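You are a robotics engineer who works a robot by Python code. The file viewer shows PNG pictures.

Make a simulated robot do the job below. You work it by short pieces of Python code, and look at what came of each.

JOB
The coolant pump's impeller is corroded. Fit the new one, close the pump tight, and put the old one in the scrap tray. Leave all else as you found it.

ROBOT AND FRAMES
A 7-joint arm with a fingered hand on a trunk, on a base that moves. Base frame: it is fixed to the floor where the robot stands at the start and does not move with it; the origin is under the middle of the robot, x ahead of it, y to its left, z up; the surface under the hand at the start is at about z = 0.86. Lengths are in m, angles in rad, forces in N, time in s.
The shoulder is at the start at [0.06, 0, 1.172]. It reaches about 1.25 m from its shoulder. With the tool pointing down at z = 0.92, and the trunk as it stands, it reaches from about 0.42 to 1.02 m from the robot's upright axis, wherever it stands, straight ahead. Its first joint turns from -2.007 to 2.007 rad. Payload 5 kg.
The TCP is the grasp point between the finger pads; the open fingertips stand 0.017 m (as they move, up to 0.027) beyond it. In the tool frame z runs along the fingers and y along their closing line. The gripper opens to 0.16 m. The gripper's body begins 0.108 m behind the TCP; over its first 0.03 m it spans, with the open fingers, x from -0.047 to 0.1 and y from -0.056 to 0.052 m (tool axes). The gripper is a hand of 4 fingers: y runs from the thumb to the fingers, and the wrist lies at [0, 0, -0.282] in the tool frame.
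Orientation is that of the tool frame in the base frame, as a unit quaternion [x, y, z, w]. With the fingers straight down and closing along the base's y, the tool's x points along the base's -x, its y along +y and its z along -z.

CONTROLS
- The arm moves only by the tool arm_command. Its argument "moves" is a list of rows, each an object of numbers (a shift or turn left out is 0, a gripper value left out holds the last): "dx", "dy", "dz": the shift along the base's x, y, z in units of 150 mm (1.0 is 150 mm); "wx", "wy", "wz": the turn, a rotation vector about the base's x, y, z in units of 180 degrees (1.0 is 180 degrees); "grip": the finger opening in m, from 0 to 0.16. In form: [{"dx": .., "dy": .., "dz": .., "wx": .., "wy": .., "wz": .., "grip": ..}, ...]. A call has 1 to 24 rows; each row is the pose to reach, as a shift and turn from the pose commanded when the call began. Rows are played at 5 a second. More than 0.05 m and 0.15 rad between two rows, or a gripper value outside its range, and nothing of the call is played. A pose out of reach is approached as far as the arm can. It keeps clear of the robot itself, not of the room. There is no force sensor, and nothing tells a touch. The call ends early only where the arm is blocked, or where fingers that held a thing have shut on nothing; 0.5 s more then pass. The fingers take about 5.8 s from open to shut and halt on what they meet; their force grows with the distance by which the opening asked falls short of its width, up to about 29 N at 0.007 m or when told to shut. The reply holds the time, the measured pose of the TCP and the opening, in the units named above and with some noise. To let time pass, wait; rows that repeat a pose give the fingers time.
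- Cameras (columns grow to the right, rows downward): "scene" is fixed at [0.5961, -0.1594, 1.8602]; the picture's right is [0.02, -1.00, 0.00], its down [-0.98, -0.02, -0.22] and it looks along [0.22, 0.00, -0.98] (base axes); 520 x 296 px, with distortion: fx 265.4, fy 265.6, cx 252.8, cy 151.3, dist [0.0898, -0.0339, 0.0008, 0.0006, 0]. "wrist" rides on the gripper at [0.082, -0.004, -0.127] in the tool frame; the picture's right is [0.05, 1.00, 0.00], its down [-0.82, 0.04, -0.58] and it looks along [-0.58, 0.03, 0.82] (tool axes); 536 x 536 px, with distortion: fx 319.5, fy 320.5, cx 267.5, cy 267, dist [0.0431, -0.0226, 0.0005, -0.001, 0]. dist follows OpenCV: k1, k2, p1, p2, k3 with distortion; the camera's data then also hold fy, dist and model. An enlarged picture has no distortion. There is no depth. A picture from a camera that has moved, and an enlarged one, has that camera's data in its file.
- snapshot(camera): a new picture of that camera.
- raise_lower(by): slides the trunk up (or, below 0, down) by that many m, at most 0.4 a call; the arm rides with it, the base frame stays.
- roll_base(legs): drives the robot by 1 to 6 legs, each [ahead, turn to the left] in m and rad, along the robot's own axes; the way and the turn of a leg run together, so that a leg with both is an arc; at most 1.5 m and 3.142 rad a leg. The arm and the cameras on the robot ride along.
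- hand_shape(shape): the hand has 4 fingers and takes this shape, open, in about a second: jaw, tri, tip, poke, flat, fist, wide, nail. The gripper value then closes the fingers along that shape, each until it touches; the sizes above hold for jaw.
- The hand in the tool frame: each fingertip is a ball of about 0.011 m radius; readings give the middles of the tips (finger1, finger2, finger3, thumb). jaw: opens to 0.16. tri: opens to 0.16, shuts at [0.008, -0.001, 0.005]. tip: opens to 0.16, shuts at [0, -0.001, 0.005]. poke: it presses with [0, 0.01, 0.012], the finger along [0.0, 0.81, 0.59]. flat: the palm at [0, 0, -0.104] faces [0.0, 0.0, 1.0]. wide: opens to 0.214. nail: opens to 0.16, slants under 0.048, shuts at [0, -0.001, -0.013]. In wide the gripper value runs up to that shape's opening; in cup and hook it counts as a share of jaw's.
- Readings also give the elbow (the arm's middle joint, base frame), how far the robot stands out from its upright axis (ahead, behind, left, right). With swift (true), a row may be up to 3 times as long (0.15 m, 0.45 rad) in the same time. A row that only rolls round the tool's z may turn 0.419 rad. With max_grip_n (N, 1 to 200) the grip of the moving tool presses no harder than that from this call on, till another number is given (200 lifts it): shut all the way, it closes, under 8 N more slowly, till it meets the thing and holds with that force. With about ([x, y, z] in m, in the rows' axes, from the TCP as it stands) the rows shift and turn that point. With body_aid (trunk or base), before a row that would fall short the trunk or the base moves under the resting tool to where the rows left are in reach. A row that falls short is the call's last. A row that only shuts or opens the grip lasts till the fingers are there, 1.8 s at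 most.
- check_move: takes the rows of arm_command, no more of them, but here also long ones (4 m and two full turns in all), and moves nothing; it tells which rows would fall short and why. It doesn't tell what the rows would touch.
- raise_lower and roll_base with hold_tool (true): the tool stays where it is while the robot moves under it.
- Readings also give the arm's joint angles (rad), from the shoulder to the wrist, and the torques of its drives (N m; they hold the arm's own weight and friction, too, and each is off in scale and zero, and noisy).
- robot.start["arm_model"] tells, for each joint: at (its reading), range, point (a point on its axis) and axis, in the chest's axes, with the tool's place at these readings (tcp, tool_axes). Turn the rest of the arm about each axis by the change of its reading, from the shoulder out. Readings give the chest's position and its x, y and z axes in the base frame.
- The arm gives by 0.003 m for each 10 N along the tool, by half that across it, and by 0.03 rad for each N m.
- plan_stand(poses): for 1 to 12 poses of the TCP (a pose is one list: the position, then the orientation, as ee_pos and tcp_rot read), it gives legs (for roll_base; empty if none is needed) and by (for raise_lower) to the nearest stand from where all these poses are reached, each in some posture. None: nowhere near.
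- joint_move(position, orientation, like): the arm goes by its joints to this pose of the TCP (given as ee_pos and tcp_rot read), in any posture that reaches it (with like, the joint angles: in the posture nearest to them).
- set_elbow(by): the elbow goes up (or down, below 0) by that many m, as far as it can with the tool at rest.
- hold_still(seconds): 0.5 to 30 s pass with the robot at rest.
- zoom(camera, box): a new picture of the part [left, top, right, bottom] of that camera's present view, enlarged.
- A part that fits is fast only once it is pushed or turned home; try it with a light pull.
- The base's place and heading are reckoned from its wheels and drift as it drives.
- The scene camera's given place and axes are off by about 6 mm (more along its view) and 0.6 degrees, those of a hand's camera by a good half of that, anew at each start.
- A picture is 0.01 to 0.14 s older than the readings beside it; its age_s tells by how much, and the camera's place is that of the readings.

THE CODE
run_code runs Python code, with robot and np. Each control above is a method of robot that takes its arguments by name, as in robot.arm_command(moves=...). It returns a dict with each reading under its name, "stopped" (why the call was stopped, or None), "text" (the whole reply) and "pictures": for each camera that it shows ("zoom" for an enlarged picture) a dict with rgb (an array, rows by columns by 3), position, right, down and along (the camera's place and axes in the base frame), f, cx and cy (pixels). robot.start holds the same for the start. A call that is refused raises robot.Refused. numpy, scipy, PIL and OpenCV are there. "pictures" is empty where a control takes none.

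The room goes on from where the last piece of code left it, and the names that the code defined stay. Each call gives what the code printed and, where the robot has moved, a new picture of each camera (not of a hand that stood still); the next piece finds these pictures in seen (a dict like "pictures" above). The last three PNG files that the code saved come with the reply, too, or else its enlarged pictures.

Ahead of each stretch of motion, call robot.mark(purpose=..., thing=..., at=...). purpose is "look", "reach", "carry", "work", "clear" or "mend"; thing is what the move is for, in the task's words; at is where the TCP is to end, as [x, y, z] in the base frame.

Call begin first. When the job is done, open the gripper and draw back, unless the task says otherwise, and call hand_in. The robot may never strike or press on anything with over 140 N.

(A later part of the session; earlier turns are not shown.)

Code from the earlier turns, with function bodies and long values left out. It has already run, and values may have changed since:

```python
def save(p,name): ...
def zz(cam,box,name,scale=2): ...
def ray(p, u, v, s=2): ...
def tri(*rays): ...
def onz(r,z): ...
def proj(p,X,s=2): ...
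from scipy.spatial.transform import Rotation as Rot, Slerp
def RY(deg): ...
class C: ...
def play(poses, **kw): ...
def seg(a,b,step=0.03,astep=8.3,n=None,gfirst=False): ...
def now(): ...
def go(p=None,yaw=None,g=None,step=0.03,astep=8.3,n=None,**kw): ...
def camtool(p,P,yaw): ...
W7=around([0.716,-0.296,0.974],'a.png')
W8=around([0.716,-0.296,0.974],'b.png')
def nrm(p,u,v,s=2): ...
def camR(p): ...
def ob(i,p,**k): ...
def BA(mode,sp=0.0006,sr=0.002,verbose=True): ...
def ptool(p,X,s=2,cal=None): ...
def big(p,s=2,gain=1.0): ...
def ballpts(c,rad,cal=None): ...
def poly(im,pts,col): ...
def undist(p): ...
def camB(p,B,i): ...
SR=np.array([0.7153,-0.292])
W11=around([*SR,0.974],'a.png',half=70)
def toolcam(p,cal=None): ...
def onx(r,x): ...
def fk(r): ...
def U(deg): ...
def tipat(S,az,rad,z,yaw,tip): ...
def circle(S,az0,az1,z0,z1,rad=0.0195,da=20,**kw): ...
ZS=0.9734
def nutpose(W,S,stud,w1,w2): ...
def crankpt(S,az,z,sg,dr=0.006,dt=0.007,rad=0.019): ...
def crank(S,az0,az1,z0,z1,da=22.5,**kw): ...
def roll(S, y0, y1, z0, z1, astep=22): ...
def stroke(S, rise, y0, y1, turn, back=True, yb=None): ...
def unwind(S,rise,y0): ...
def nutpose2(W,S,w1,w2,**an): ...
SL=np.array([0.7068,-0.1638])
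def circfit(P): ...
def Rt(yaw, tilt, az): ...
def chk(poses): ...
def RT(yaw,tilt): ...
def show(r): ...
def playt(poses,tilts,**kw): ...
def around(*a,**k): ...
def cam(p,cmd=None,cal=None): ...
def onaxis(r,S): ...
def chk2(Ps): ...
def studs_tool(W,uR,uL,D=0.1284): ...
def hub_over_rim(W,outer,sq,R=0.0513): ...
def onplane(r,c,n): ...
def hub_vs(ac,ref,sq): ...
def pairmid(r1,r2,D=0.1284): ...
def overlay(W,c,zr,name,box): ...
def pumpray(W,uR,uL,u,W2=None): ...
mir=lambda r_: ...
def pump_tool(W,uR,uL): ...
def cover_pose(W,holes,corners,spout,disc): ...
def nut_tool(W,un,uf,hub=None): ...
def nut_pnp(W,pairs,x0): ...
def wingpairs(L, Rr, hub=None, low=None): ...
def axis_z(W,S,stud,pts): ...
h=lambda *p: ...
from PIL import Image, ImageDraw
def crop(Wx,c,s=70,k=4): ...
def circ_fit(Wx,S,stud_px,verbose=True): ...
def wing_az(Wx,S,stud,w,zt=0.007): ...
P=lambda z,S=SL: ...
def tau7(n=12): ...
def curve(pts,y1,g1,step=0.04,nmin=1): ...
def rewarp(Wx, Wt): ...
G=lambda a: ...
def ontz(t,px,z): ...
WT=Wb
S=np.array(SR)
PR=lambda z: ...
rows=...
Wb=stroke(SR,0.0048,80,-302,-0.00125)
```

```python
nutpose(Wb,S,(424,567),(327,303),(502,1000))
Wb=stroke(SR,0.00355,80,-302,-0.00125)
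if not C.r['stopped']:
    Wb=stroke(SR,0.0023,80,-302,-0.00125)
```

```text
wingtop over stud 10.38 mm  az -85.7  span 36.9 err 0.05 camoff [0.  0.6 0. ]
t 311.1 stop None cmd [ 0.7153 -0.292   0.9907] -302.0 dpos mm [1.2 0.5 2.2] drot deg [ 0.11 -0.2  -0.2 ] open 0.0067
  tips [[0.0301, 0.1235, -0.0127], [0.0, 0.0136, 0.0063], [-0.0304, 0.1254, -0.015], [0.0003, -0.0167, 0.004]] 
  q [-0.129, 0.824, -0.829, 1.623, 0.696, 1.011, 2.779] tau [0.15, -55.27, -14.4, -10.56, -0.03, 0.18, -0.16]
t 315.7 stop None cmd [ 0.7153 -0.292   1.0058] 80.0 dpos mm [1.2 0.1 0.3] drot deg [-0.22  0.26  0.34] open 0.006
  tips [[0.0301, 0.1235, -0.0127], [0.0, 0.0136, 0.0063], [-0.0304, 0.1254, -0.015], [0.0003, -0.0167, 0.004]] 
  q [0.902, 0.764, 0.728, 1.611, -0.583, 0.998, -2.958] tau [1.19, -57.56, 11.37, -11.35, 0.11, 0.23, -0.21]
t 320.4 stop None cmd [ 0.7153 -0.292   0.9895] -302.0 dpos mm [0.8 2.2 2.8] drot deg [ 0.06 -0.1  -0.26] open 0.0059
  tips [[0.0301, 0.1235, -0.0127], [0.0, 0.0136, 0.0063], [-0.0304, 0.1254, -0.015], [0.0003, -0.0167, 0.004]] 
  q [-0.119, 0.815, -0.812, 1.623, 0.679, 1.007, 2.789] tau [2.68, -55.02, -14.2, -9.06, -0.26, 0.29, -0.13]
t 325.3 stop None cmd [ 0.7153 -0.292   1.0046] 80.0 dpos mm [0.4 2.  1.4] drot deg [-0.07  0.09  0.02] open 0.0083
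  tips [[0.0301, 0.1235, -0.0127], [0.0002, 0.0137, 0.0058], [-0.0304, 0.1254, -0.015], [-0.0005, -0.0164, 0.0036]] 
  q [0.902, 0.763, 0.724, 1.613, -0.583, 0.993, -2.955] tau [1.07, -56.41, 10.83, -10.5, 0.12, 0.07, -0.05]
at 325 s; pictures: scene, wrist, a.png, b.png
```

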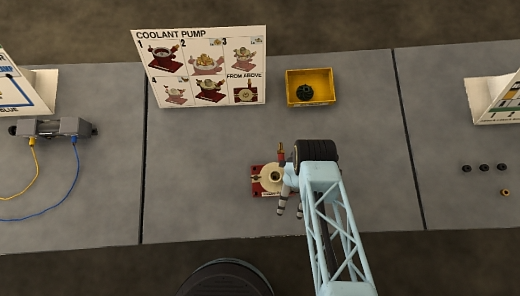

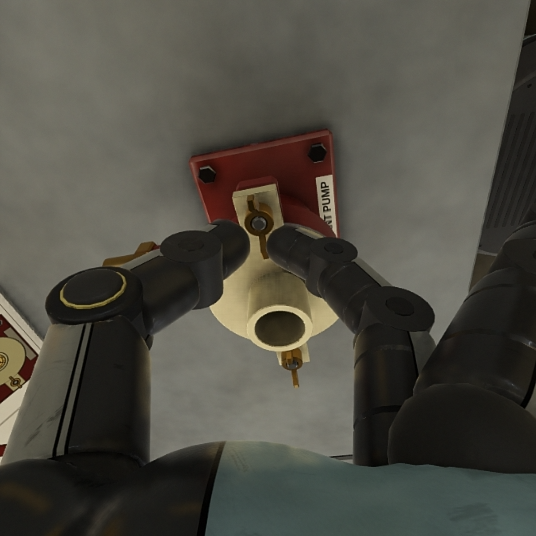

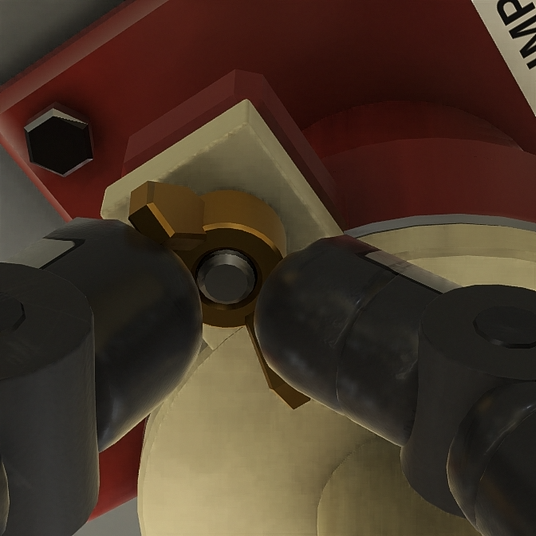

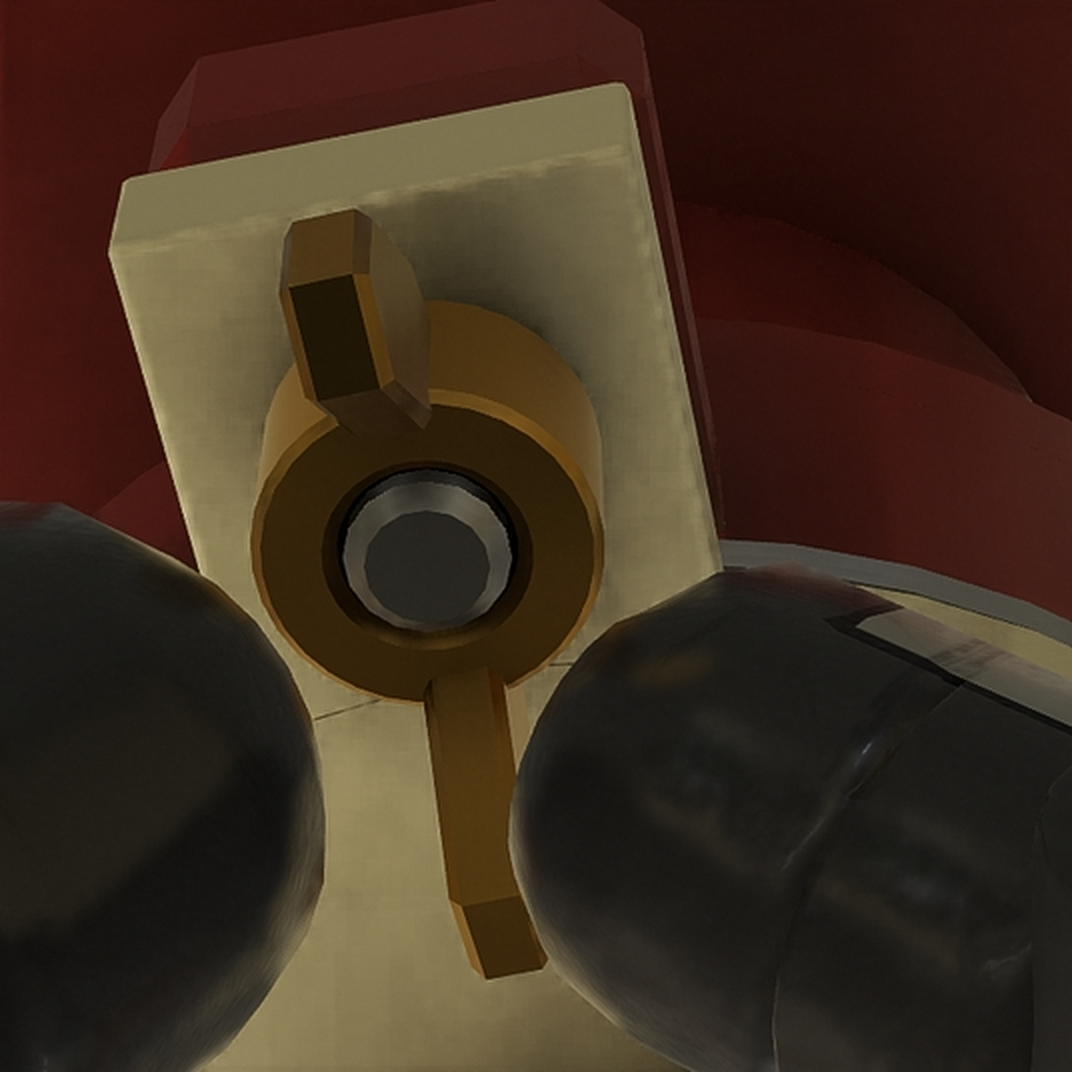

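```python
nutpose(Wb,S,(426,566),(320,282),(514,973))
robot.mark(purpose="work",thing="right wing nut: screw down and tighten",at=[SR[0],SR[1],0.988])
Wa=stroke(SR,0.0008,80,-252,-0.0012,back=False)
Wb=around([*SR,0.974],'a.png',half=60)
```

```text
wingtop over stud 7.96 mm  az -84.3  span 37.0 err 0.03 camoff [ 0.  -0.6  0. ]
t 329.4 stop None cmd [ 0.7153 -0.292   0.988 ] -252.0 dpos mm [1.  1.4 1. ] drot deg [ 0.12 -0.23 -0.02] open 0.0066
  tips [[0.0301, 0.1235, -0.0127], [0.0003, 0.0165, 0.007], [-0.0304, 0.1254, -0.015], [0.0002, -0.0179, 0.0052]] 
  q [0.012, 0.74, -0.593, 1.623, 0.492, 0.93, 2.044] tau [0.81, -58.19, -10.96, -10.86, -0.34, 0.72, 0.0]
at 329 s; pictures: scene, wrist, a.png
```

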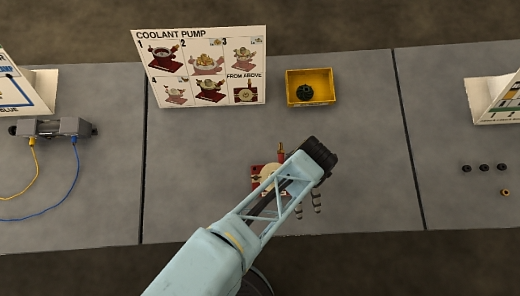

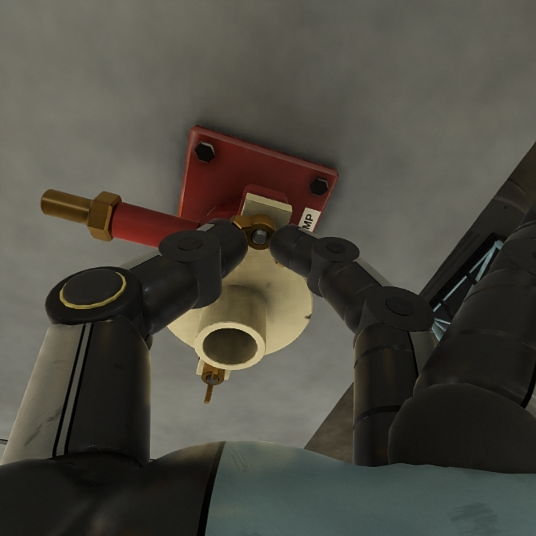

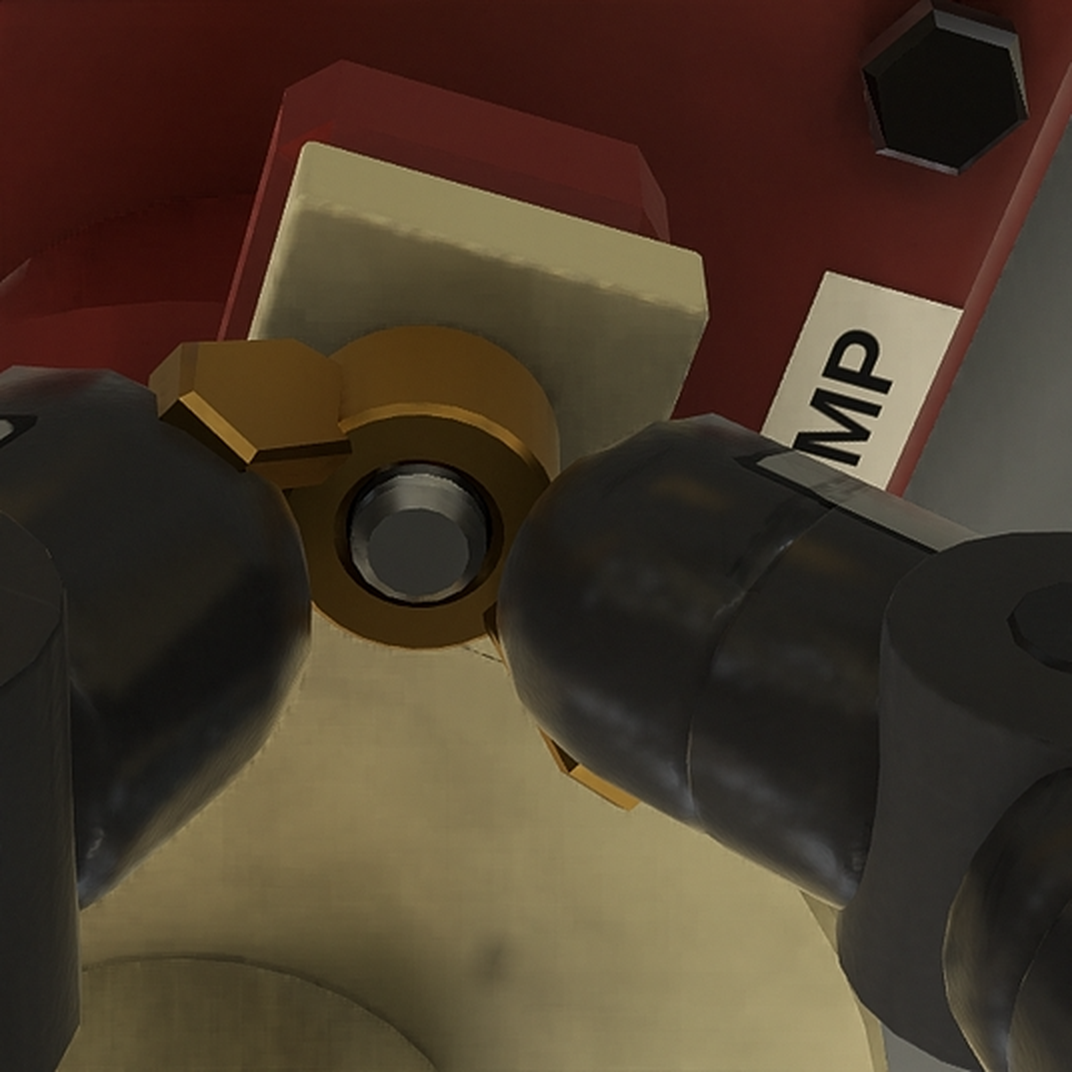

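```python
R252=Wb
print(wing_az(Wb,S,(419,551),(168,411)))
circ_fit(Wb,S,(419,551))
```

```text
(np.float64(156.6), np.float64(18.5))
stud [0.05 0.11 2.98] hole r,z [ 5.06 -2.09] top r,z [ 7.99 -2.04] bottom z [-12.38]
at 329 s; pictures: none, as the robot has not moved
```

```python
rows=[(PR(0.9875),-251,0.015),(PR(0.985),-251,0.015),(PR(0.9835),-253,0.015),(PR(0.9835),-258,0.015),(PR(0.9835),-263,0.015)]
r=play(rows,max_grip_n=25)
Wb=around([*SR,0.974],'a.png',half=60)
```

```text
t 330.9 stop None cmd [ 0.7153 -0.292   0.9835] -263.0 dpos mm [1.9 1.2 3.3] drot deg [-0.17  0.15  0.95] open 0.0165
  tips [[0.0301, 0.1148, -0.0067], [0.0004, 0.0164, 0.0048], [-0.0297, 0.111, -0.0037], [-0.0001, -0.0189, 0.0031]] 
  q [-0.016, 0.757, -0.635, 1.62, 0.522, 0.941, 2.201] tau [2.09, -53.38, -10.76, -9.3, 0.14, 0.17, 0.37]
at 331 s; pictures: scene, wrist, a.png
```

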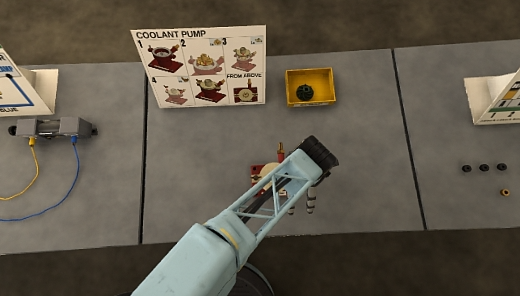

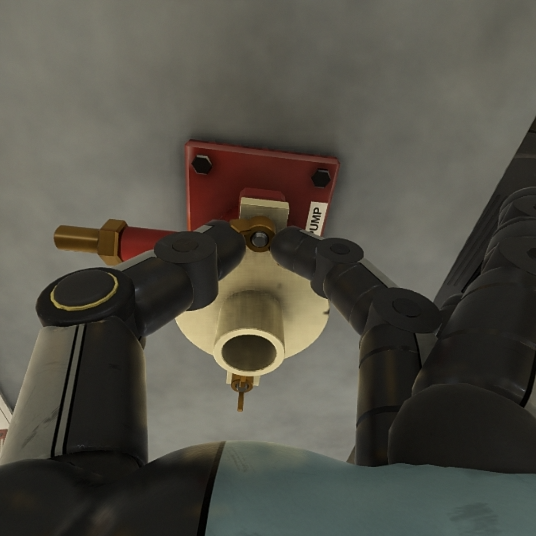

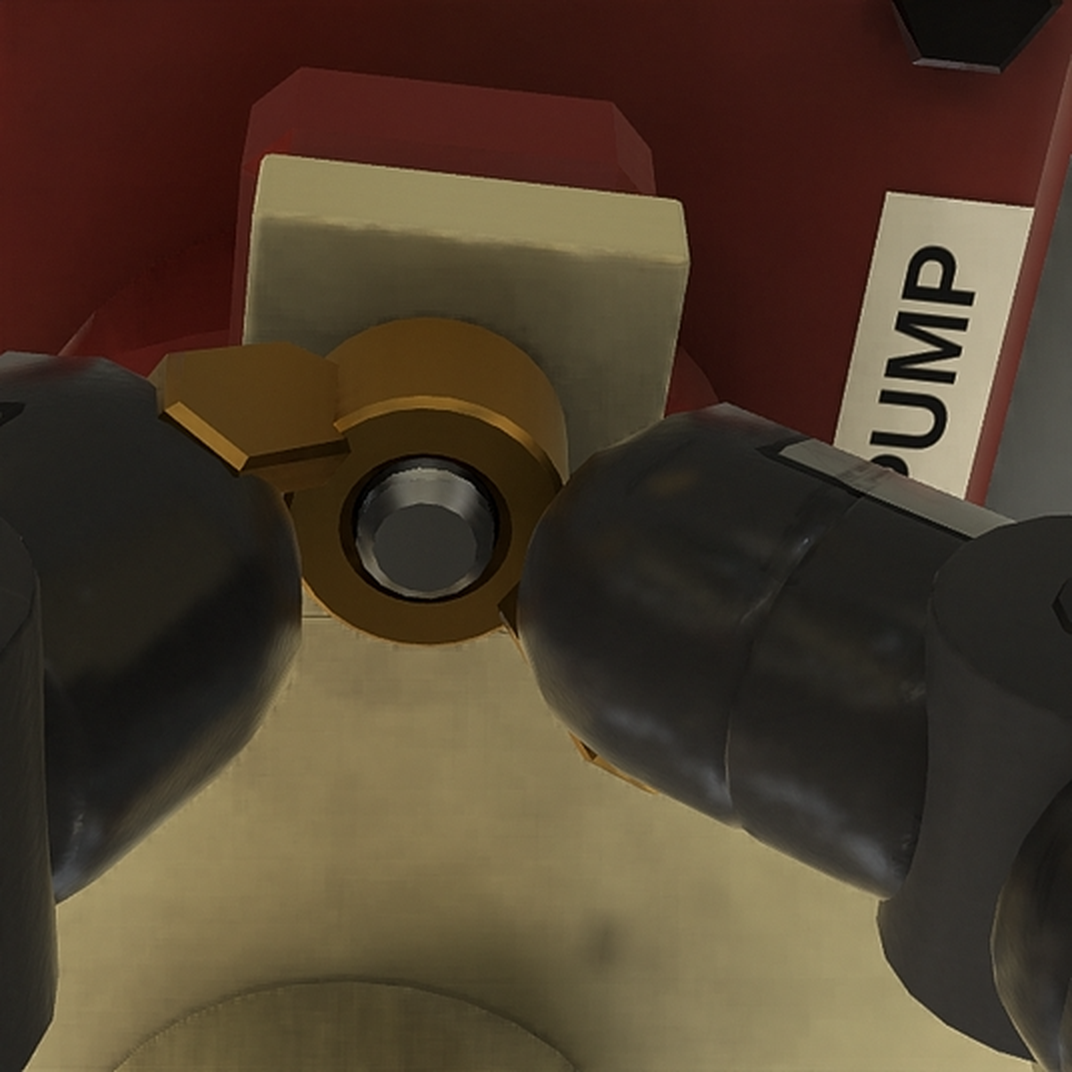

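```python
R263=Wb
print(wing_az(Wb,S,(426,545),(165,421)))
circ_fit(Wb,S,(426,545))
RL=around([*SL,0.965],'b.png',half=45)
names=[n for n in ['W%d'%i for i in range(36,100)] if n in globals() and 'cmd' in globals()[n]]
M=Image.new('RGB',(8*220,8*220))
for i,n in enumerate(names):
    w=globals()[n]
    im=Image.fromarray(np.asarray(w['rgb']).astype('uint8')).resize((220,220)); ImageDraw.Draw(im).text((4,4),'%s %.0f t%.0f'%(n,w['cmd'][1],w['r']['time']),fill=(255,255,0)); M.paste(im,((i%8)*220,(i//8)*220))
M.save('m.png')
```

```text
(np.float64(148.5), np.float64(17.9))
stud [0.06 0.19 2.94] hole r,z [ 5.   -2.04] top r,z [ 7.9 -2. ] bottom z [-11.89]
at 331 s; pictures: b.png, m.png
```

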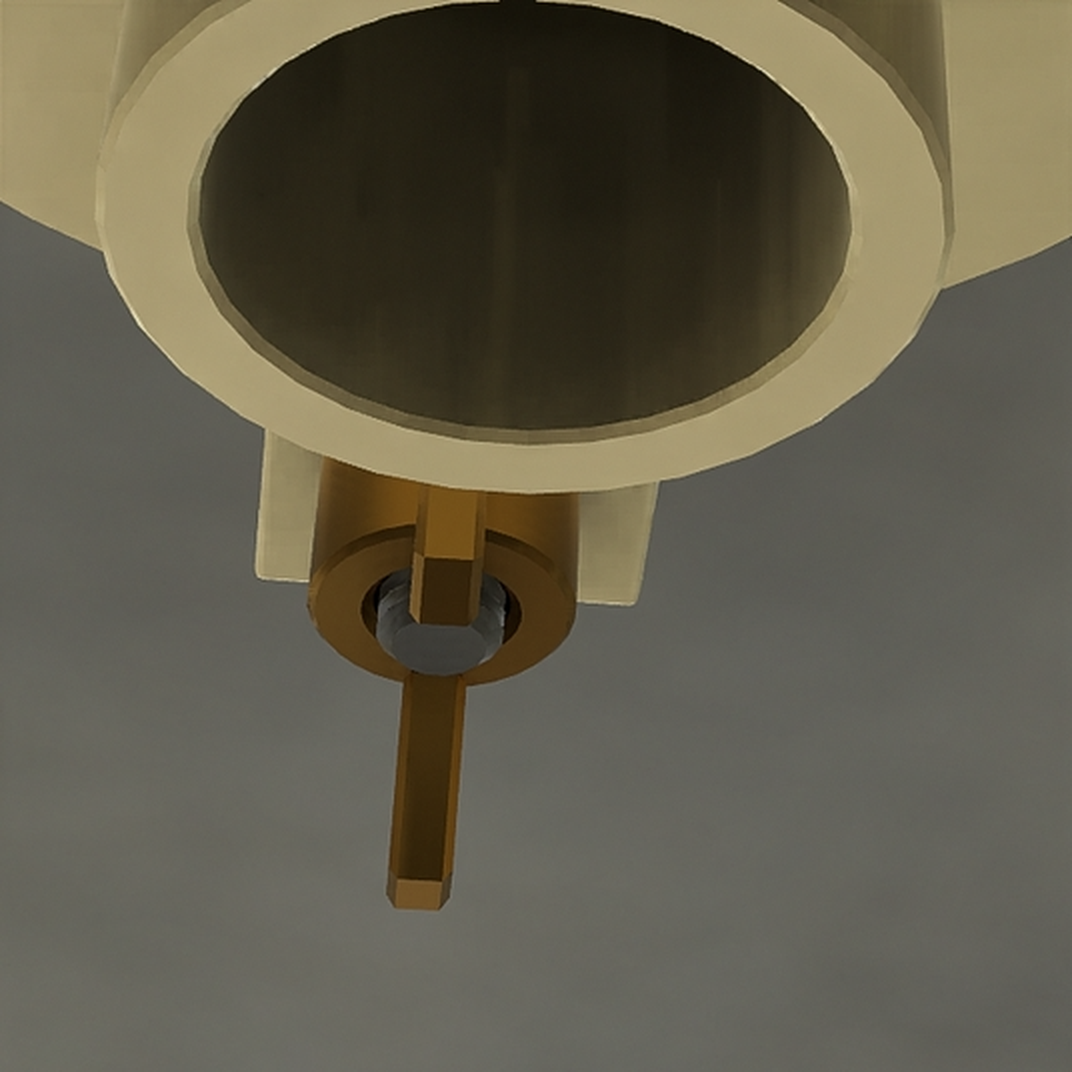

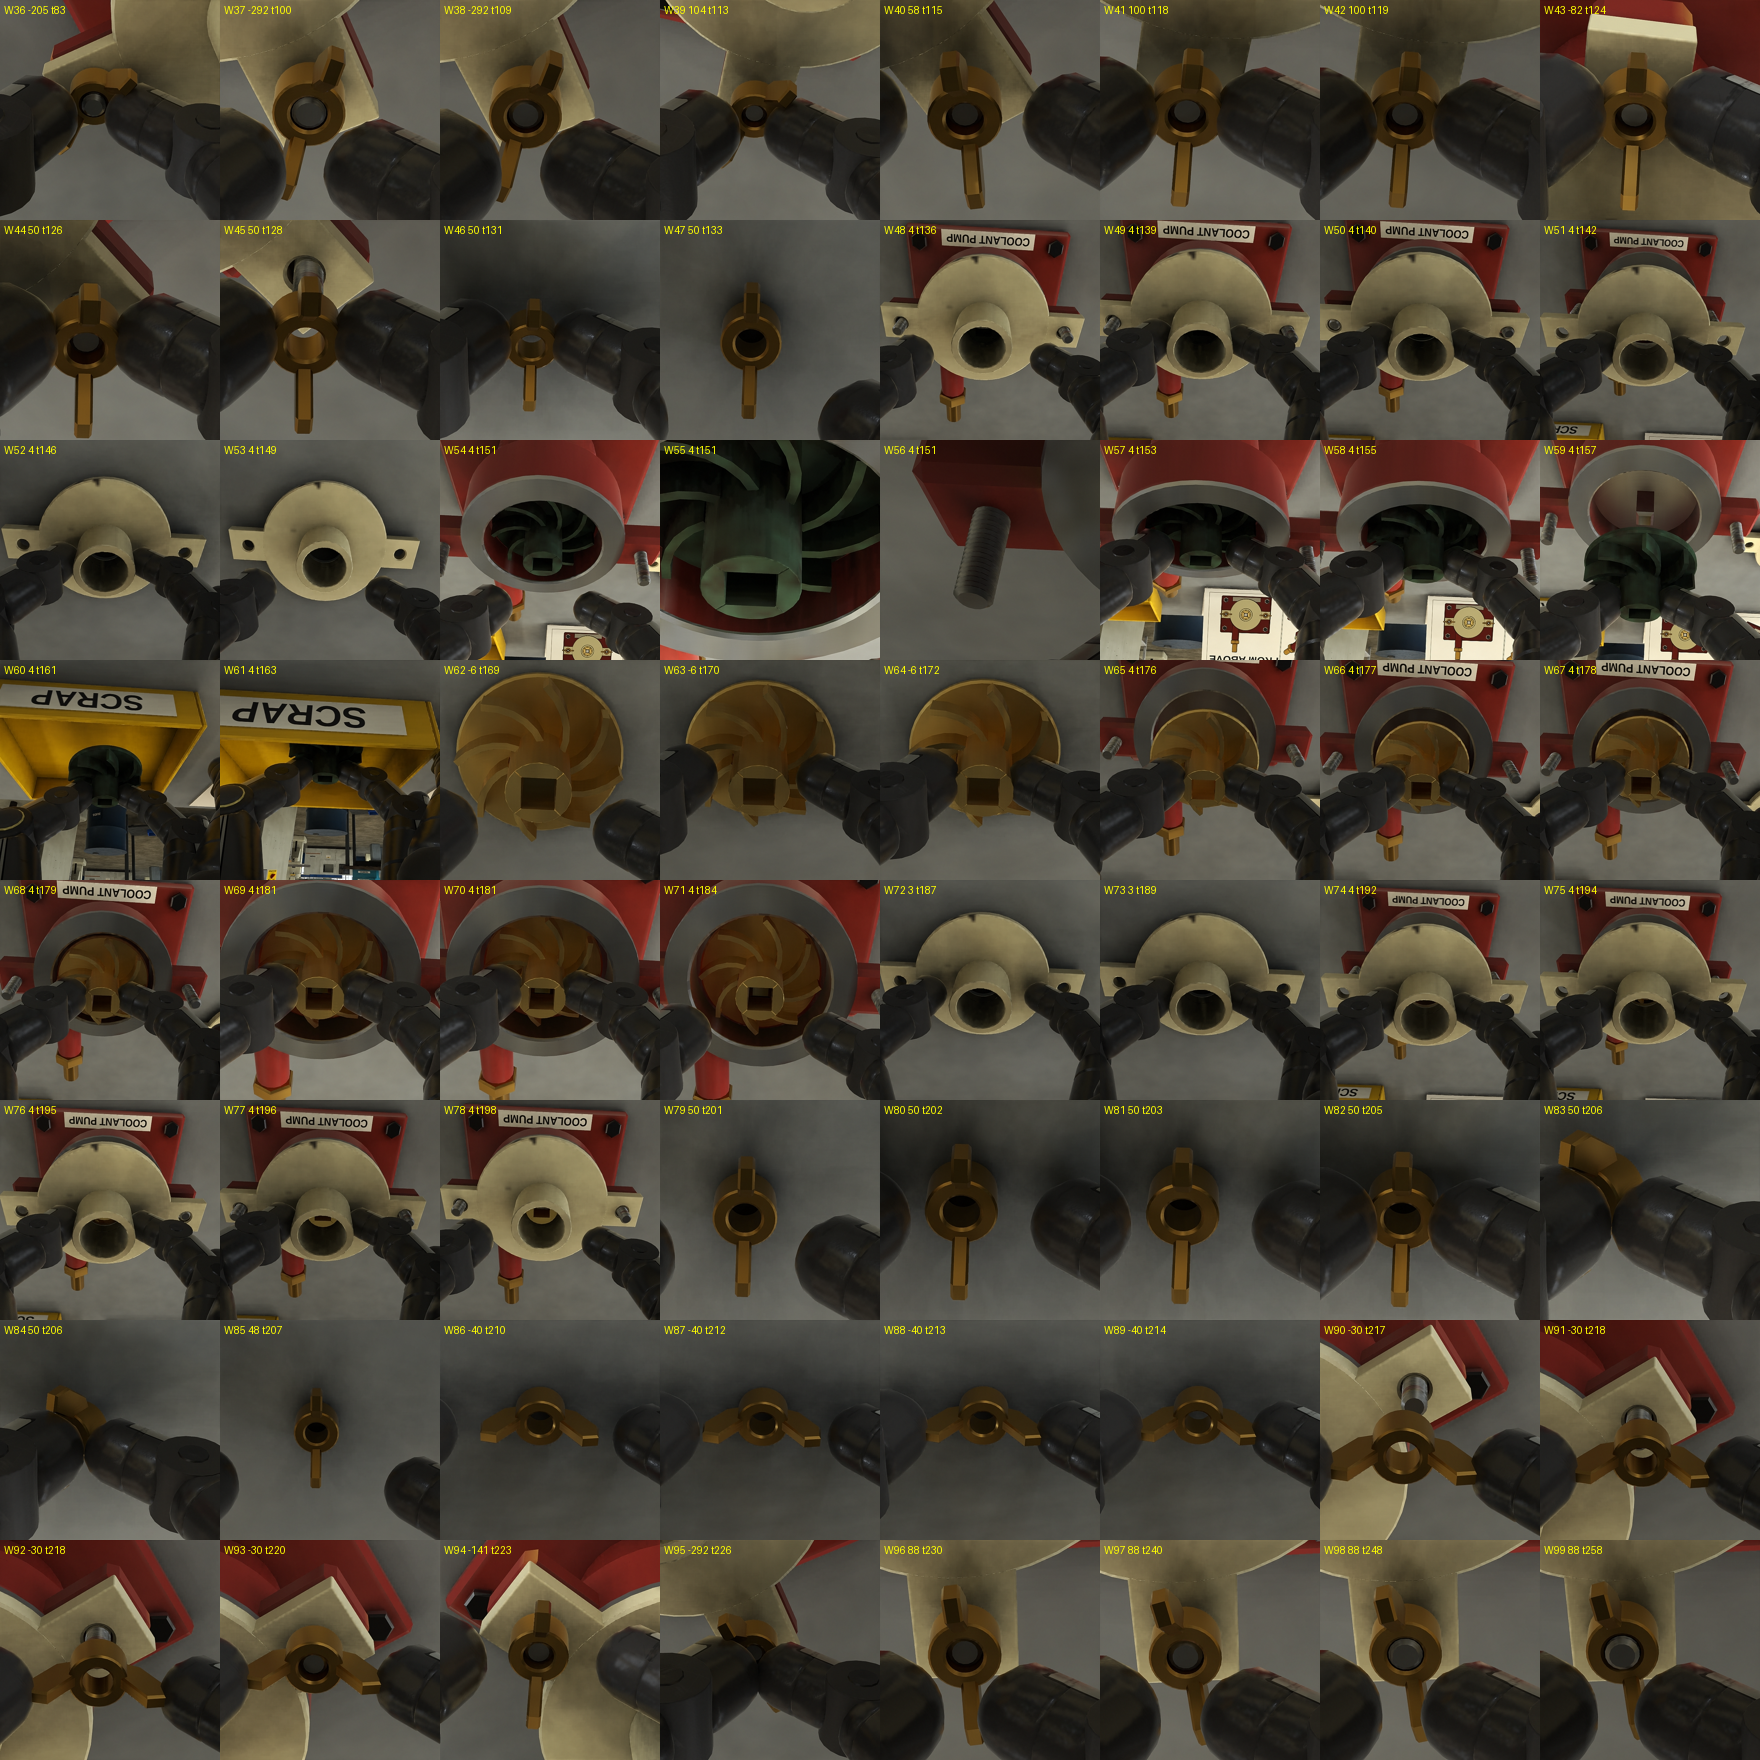

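```python
def sray(Wx,S,stud,px,dz=0):
    a=cam(Wx);a['position']=a['position']+[0,0,dz]; off=np.array([*S,ZS])-onz(ray(a,*stud),ZS); a['position']=a['position']+off
    return ray(a,*px)
Rp=Rot.from_euler('z',-3.8,degrees=True).as_matrix()
def rel(X,S): return np.round(Rp@(X-np.array([*S,ZS]))*1000,2)
def tri2(rs):
    A=sum(np.eye(3)-np.outer(d,d)/(d@d) for o,d in rs);b=sum((np.eye(3)-np.outer(d,d)/(d@d))@o for o,d in rs);return np.linalg.solve(A,b)
views={'W7':(W7,(385,508),{'o+':(629,212),'o-':(619,622),'i+':(143,207)},0),
'W8':(W8,(415,628),{'o+':(179,262),'o-':(677,285),'i+':(184,744),'i-':(640,761)},0),
'W11':(W11,(429,556),{'o+':(246,262),'o-':(634,280)},0),
'WT':(WT,(461,514),{'o+':(761,385),'o-':(527,655),'i+':(393,135)},0.0008),
'R252':(R252,(419,551),{'o+':(299,196),'o-':(708,315)},0),
'R263':(R263,(426,545),{'o+':(256,211),'o-':(689,264)},0.002)}
for n,(Wx,st,pts,dz) in views.items():
    print(n,{k:rel(onz(sray(Wx,S,st,p,dz),ZS-0.0129),S)[:2].tolist() for k,p in pts.items()})
for grp in (('W7','W8','W11'),('WT','R252'),('WT','R263')):
    for k in ('o+','o-'):
        print(grp,k,rel(tri2([sray(views[n][0],S,views[n][1],views[n][2][k],views[n][3]) for n in grp]),S))
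M=Image.new('RGB',(1608,1072))
for i,n in enumerate(('W31','W31b','W32','W33','W34','W35')):
    w=globals()[n];im=Image.fromarray(np.asarray(w['rgb']).astype('uint8'));ImageDraw.Draw(im).text((4,4),'%s %s'%(n,w.get('cmd')),fill=(255,255,0));M.paste(im,((i%3)*536,(i//3)*536))
M.save('m.png')
```

```text
W7 {'o+': [13.02, -13.83], 'o-': [-12.59, -13.98], 'i+': [12.83, 14.4]}
W8 {'o+': [12.98, -13.94], 'o-': [-12.95, -13.91], 'i+': [12.79, 14.33], 'i-': [-12.91, 14.21]}
W11 {'o+': [12.92, -14.23], 'o-': [-12.86, -14.22]}
WT {'o+': [12.89, -13.98], 'o-': [-12.65, -14.47], 'i+': [12.58, 14.59]}
R252 {'o+': [11.64, -13.81], 'o-': [-14.01, -13.6]}
R263 {'o+': [11.51, -13.87], 'o-': [-14.19, -13.16]}
('W7', 'W8', 'W11') o+ [ 12.95 -13.88 -13.32]
('W7', 'W8', 'W11') o- [-12.9  -13.91 -13.36]
('WT', 'R252') o+ [ 12.18 -13.94 -13.2 ]
('WT', 'R252') o- [-13.2  -14.15 -12.45]
('WT', 'R263') o+ [ 12.09 -13.95 -13.42]
('WT', 'R263') o- [-13.28 -13.95 -12.29]
at 331 s; pictures: m.png
```

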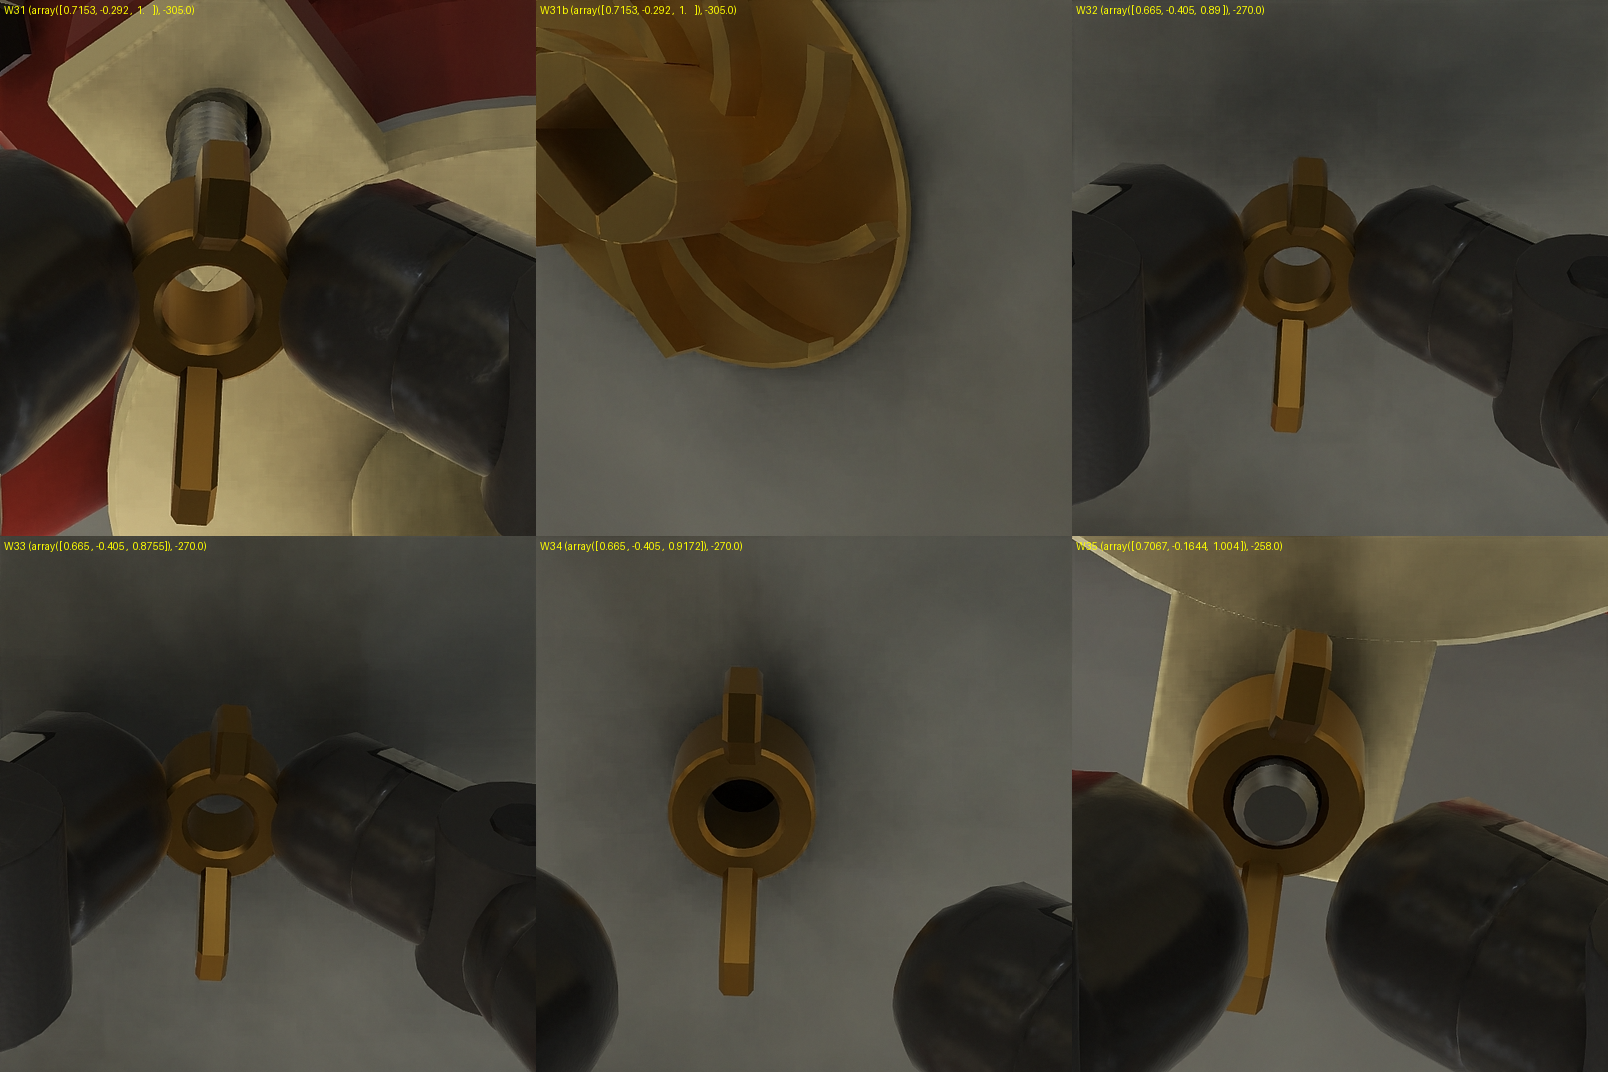

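```python
rows=[(PR(0.9835),-257,0.015),(PR(0.9828),-253,0.015),(PR(0.9828),-259,0.015)]+[(PR(0.9828),y,0.015) for y in (-264,-269,-274,-279)]
r=play(rows)
Wb=around([*SR,0.974],'a.png',half=60)
```

```text
t 332.8 stop None cmd [ 0.7153 -0.292   0.9828] -279.0 dpos mm [1.5 6.6 3.9] drot deg [ 0.   -0.    0.97] open 0.0201
  tips [[0.0299, 0.096, 0.0035], [0.0003, 0.0239, 0.0077], [-0.0295, 0.0956, 0.0051], [0.0001, -0.0198, 0.0033]] 
  q [-0.056, 0.775, -0.695, 1.63, 0.583, 0.955, 2.436] tau [10.15, -51.99, -20.54, -12.03, -0.94, -3.05, 0.21]
at 333 s; pictures: scene, wrist, a.png
```

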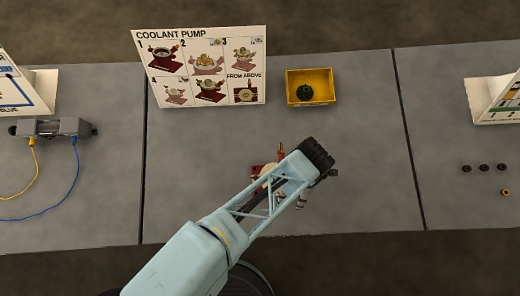

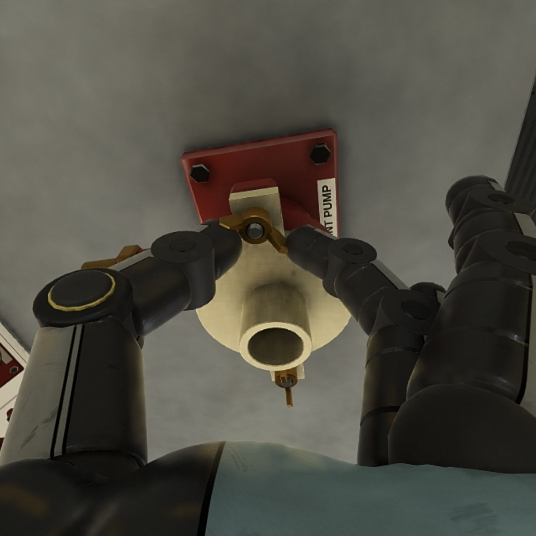

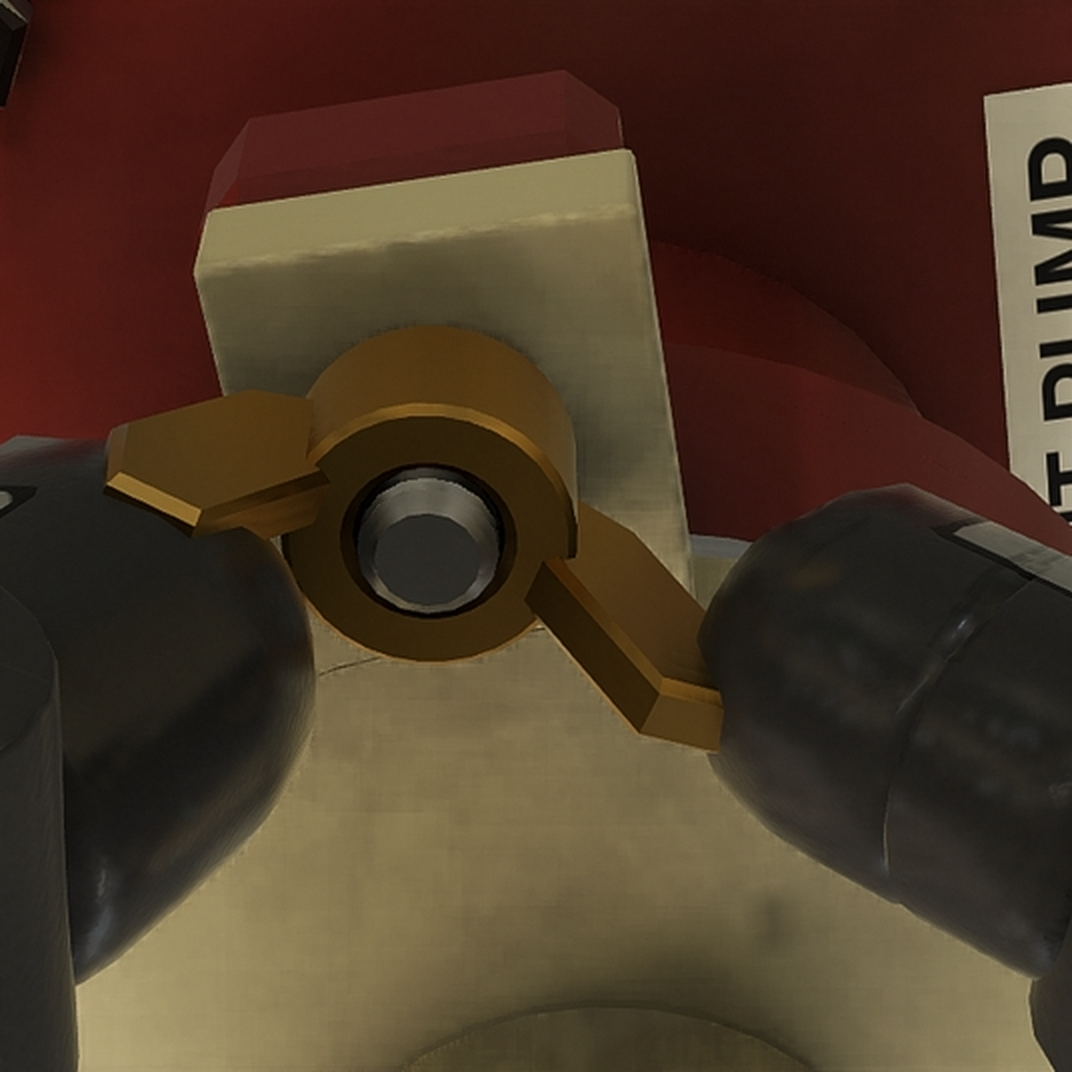

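```python
R279=Wb
print(wing_az(Wb,S,(429,558),(719,730)))
robot.mark(purpose="clear",thing="right wing nut",at=[SR[0],SR[1],1.03])
rows=[(PR(0.9835),-271,0.015),(PR(0.984),-263,0.02),(PR(0.986),-255,0.022),(PR(0.996),-248,0.022),(PR(1.013),-240,0.022),(PR(1.03),-232,0.022)]
r=play(rows)
Wb=around([*SR,0.968],'a.png',half=45)
RLb=around([*SL,0.965],'b.png',half=45)
```

```text
(np.float64(150.6), np.float64(17.5))
t 334.6 stop None cmd [ 0.7153 -0.292   1.03  ] -232.0 dpos mm [0.  1.4 1.4] drot deg [-0.26 -0.    0.05] open 0.0214
  tips [[0.0308, 0.1221, -0.0132], [-0.0002, 0.0219, 0.0058], [-0.03, 0.1212, -0.0129], [-0.0002, -0.0228, 0.0047]] 
  q [0.047, 0.672, -0.539, 1.602, 0.394, 0.974, 1.766] tau [0.48, -55.51, -8.48, -12.91, 0.05, 0.0, -0.28]
at 335 s; pictures: scene, wrist, a.png, b.png
```

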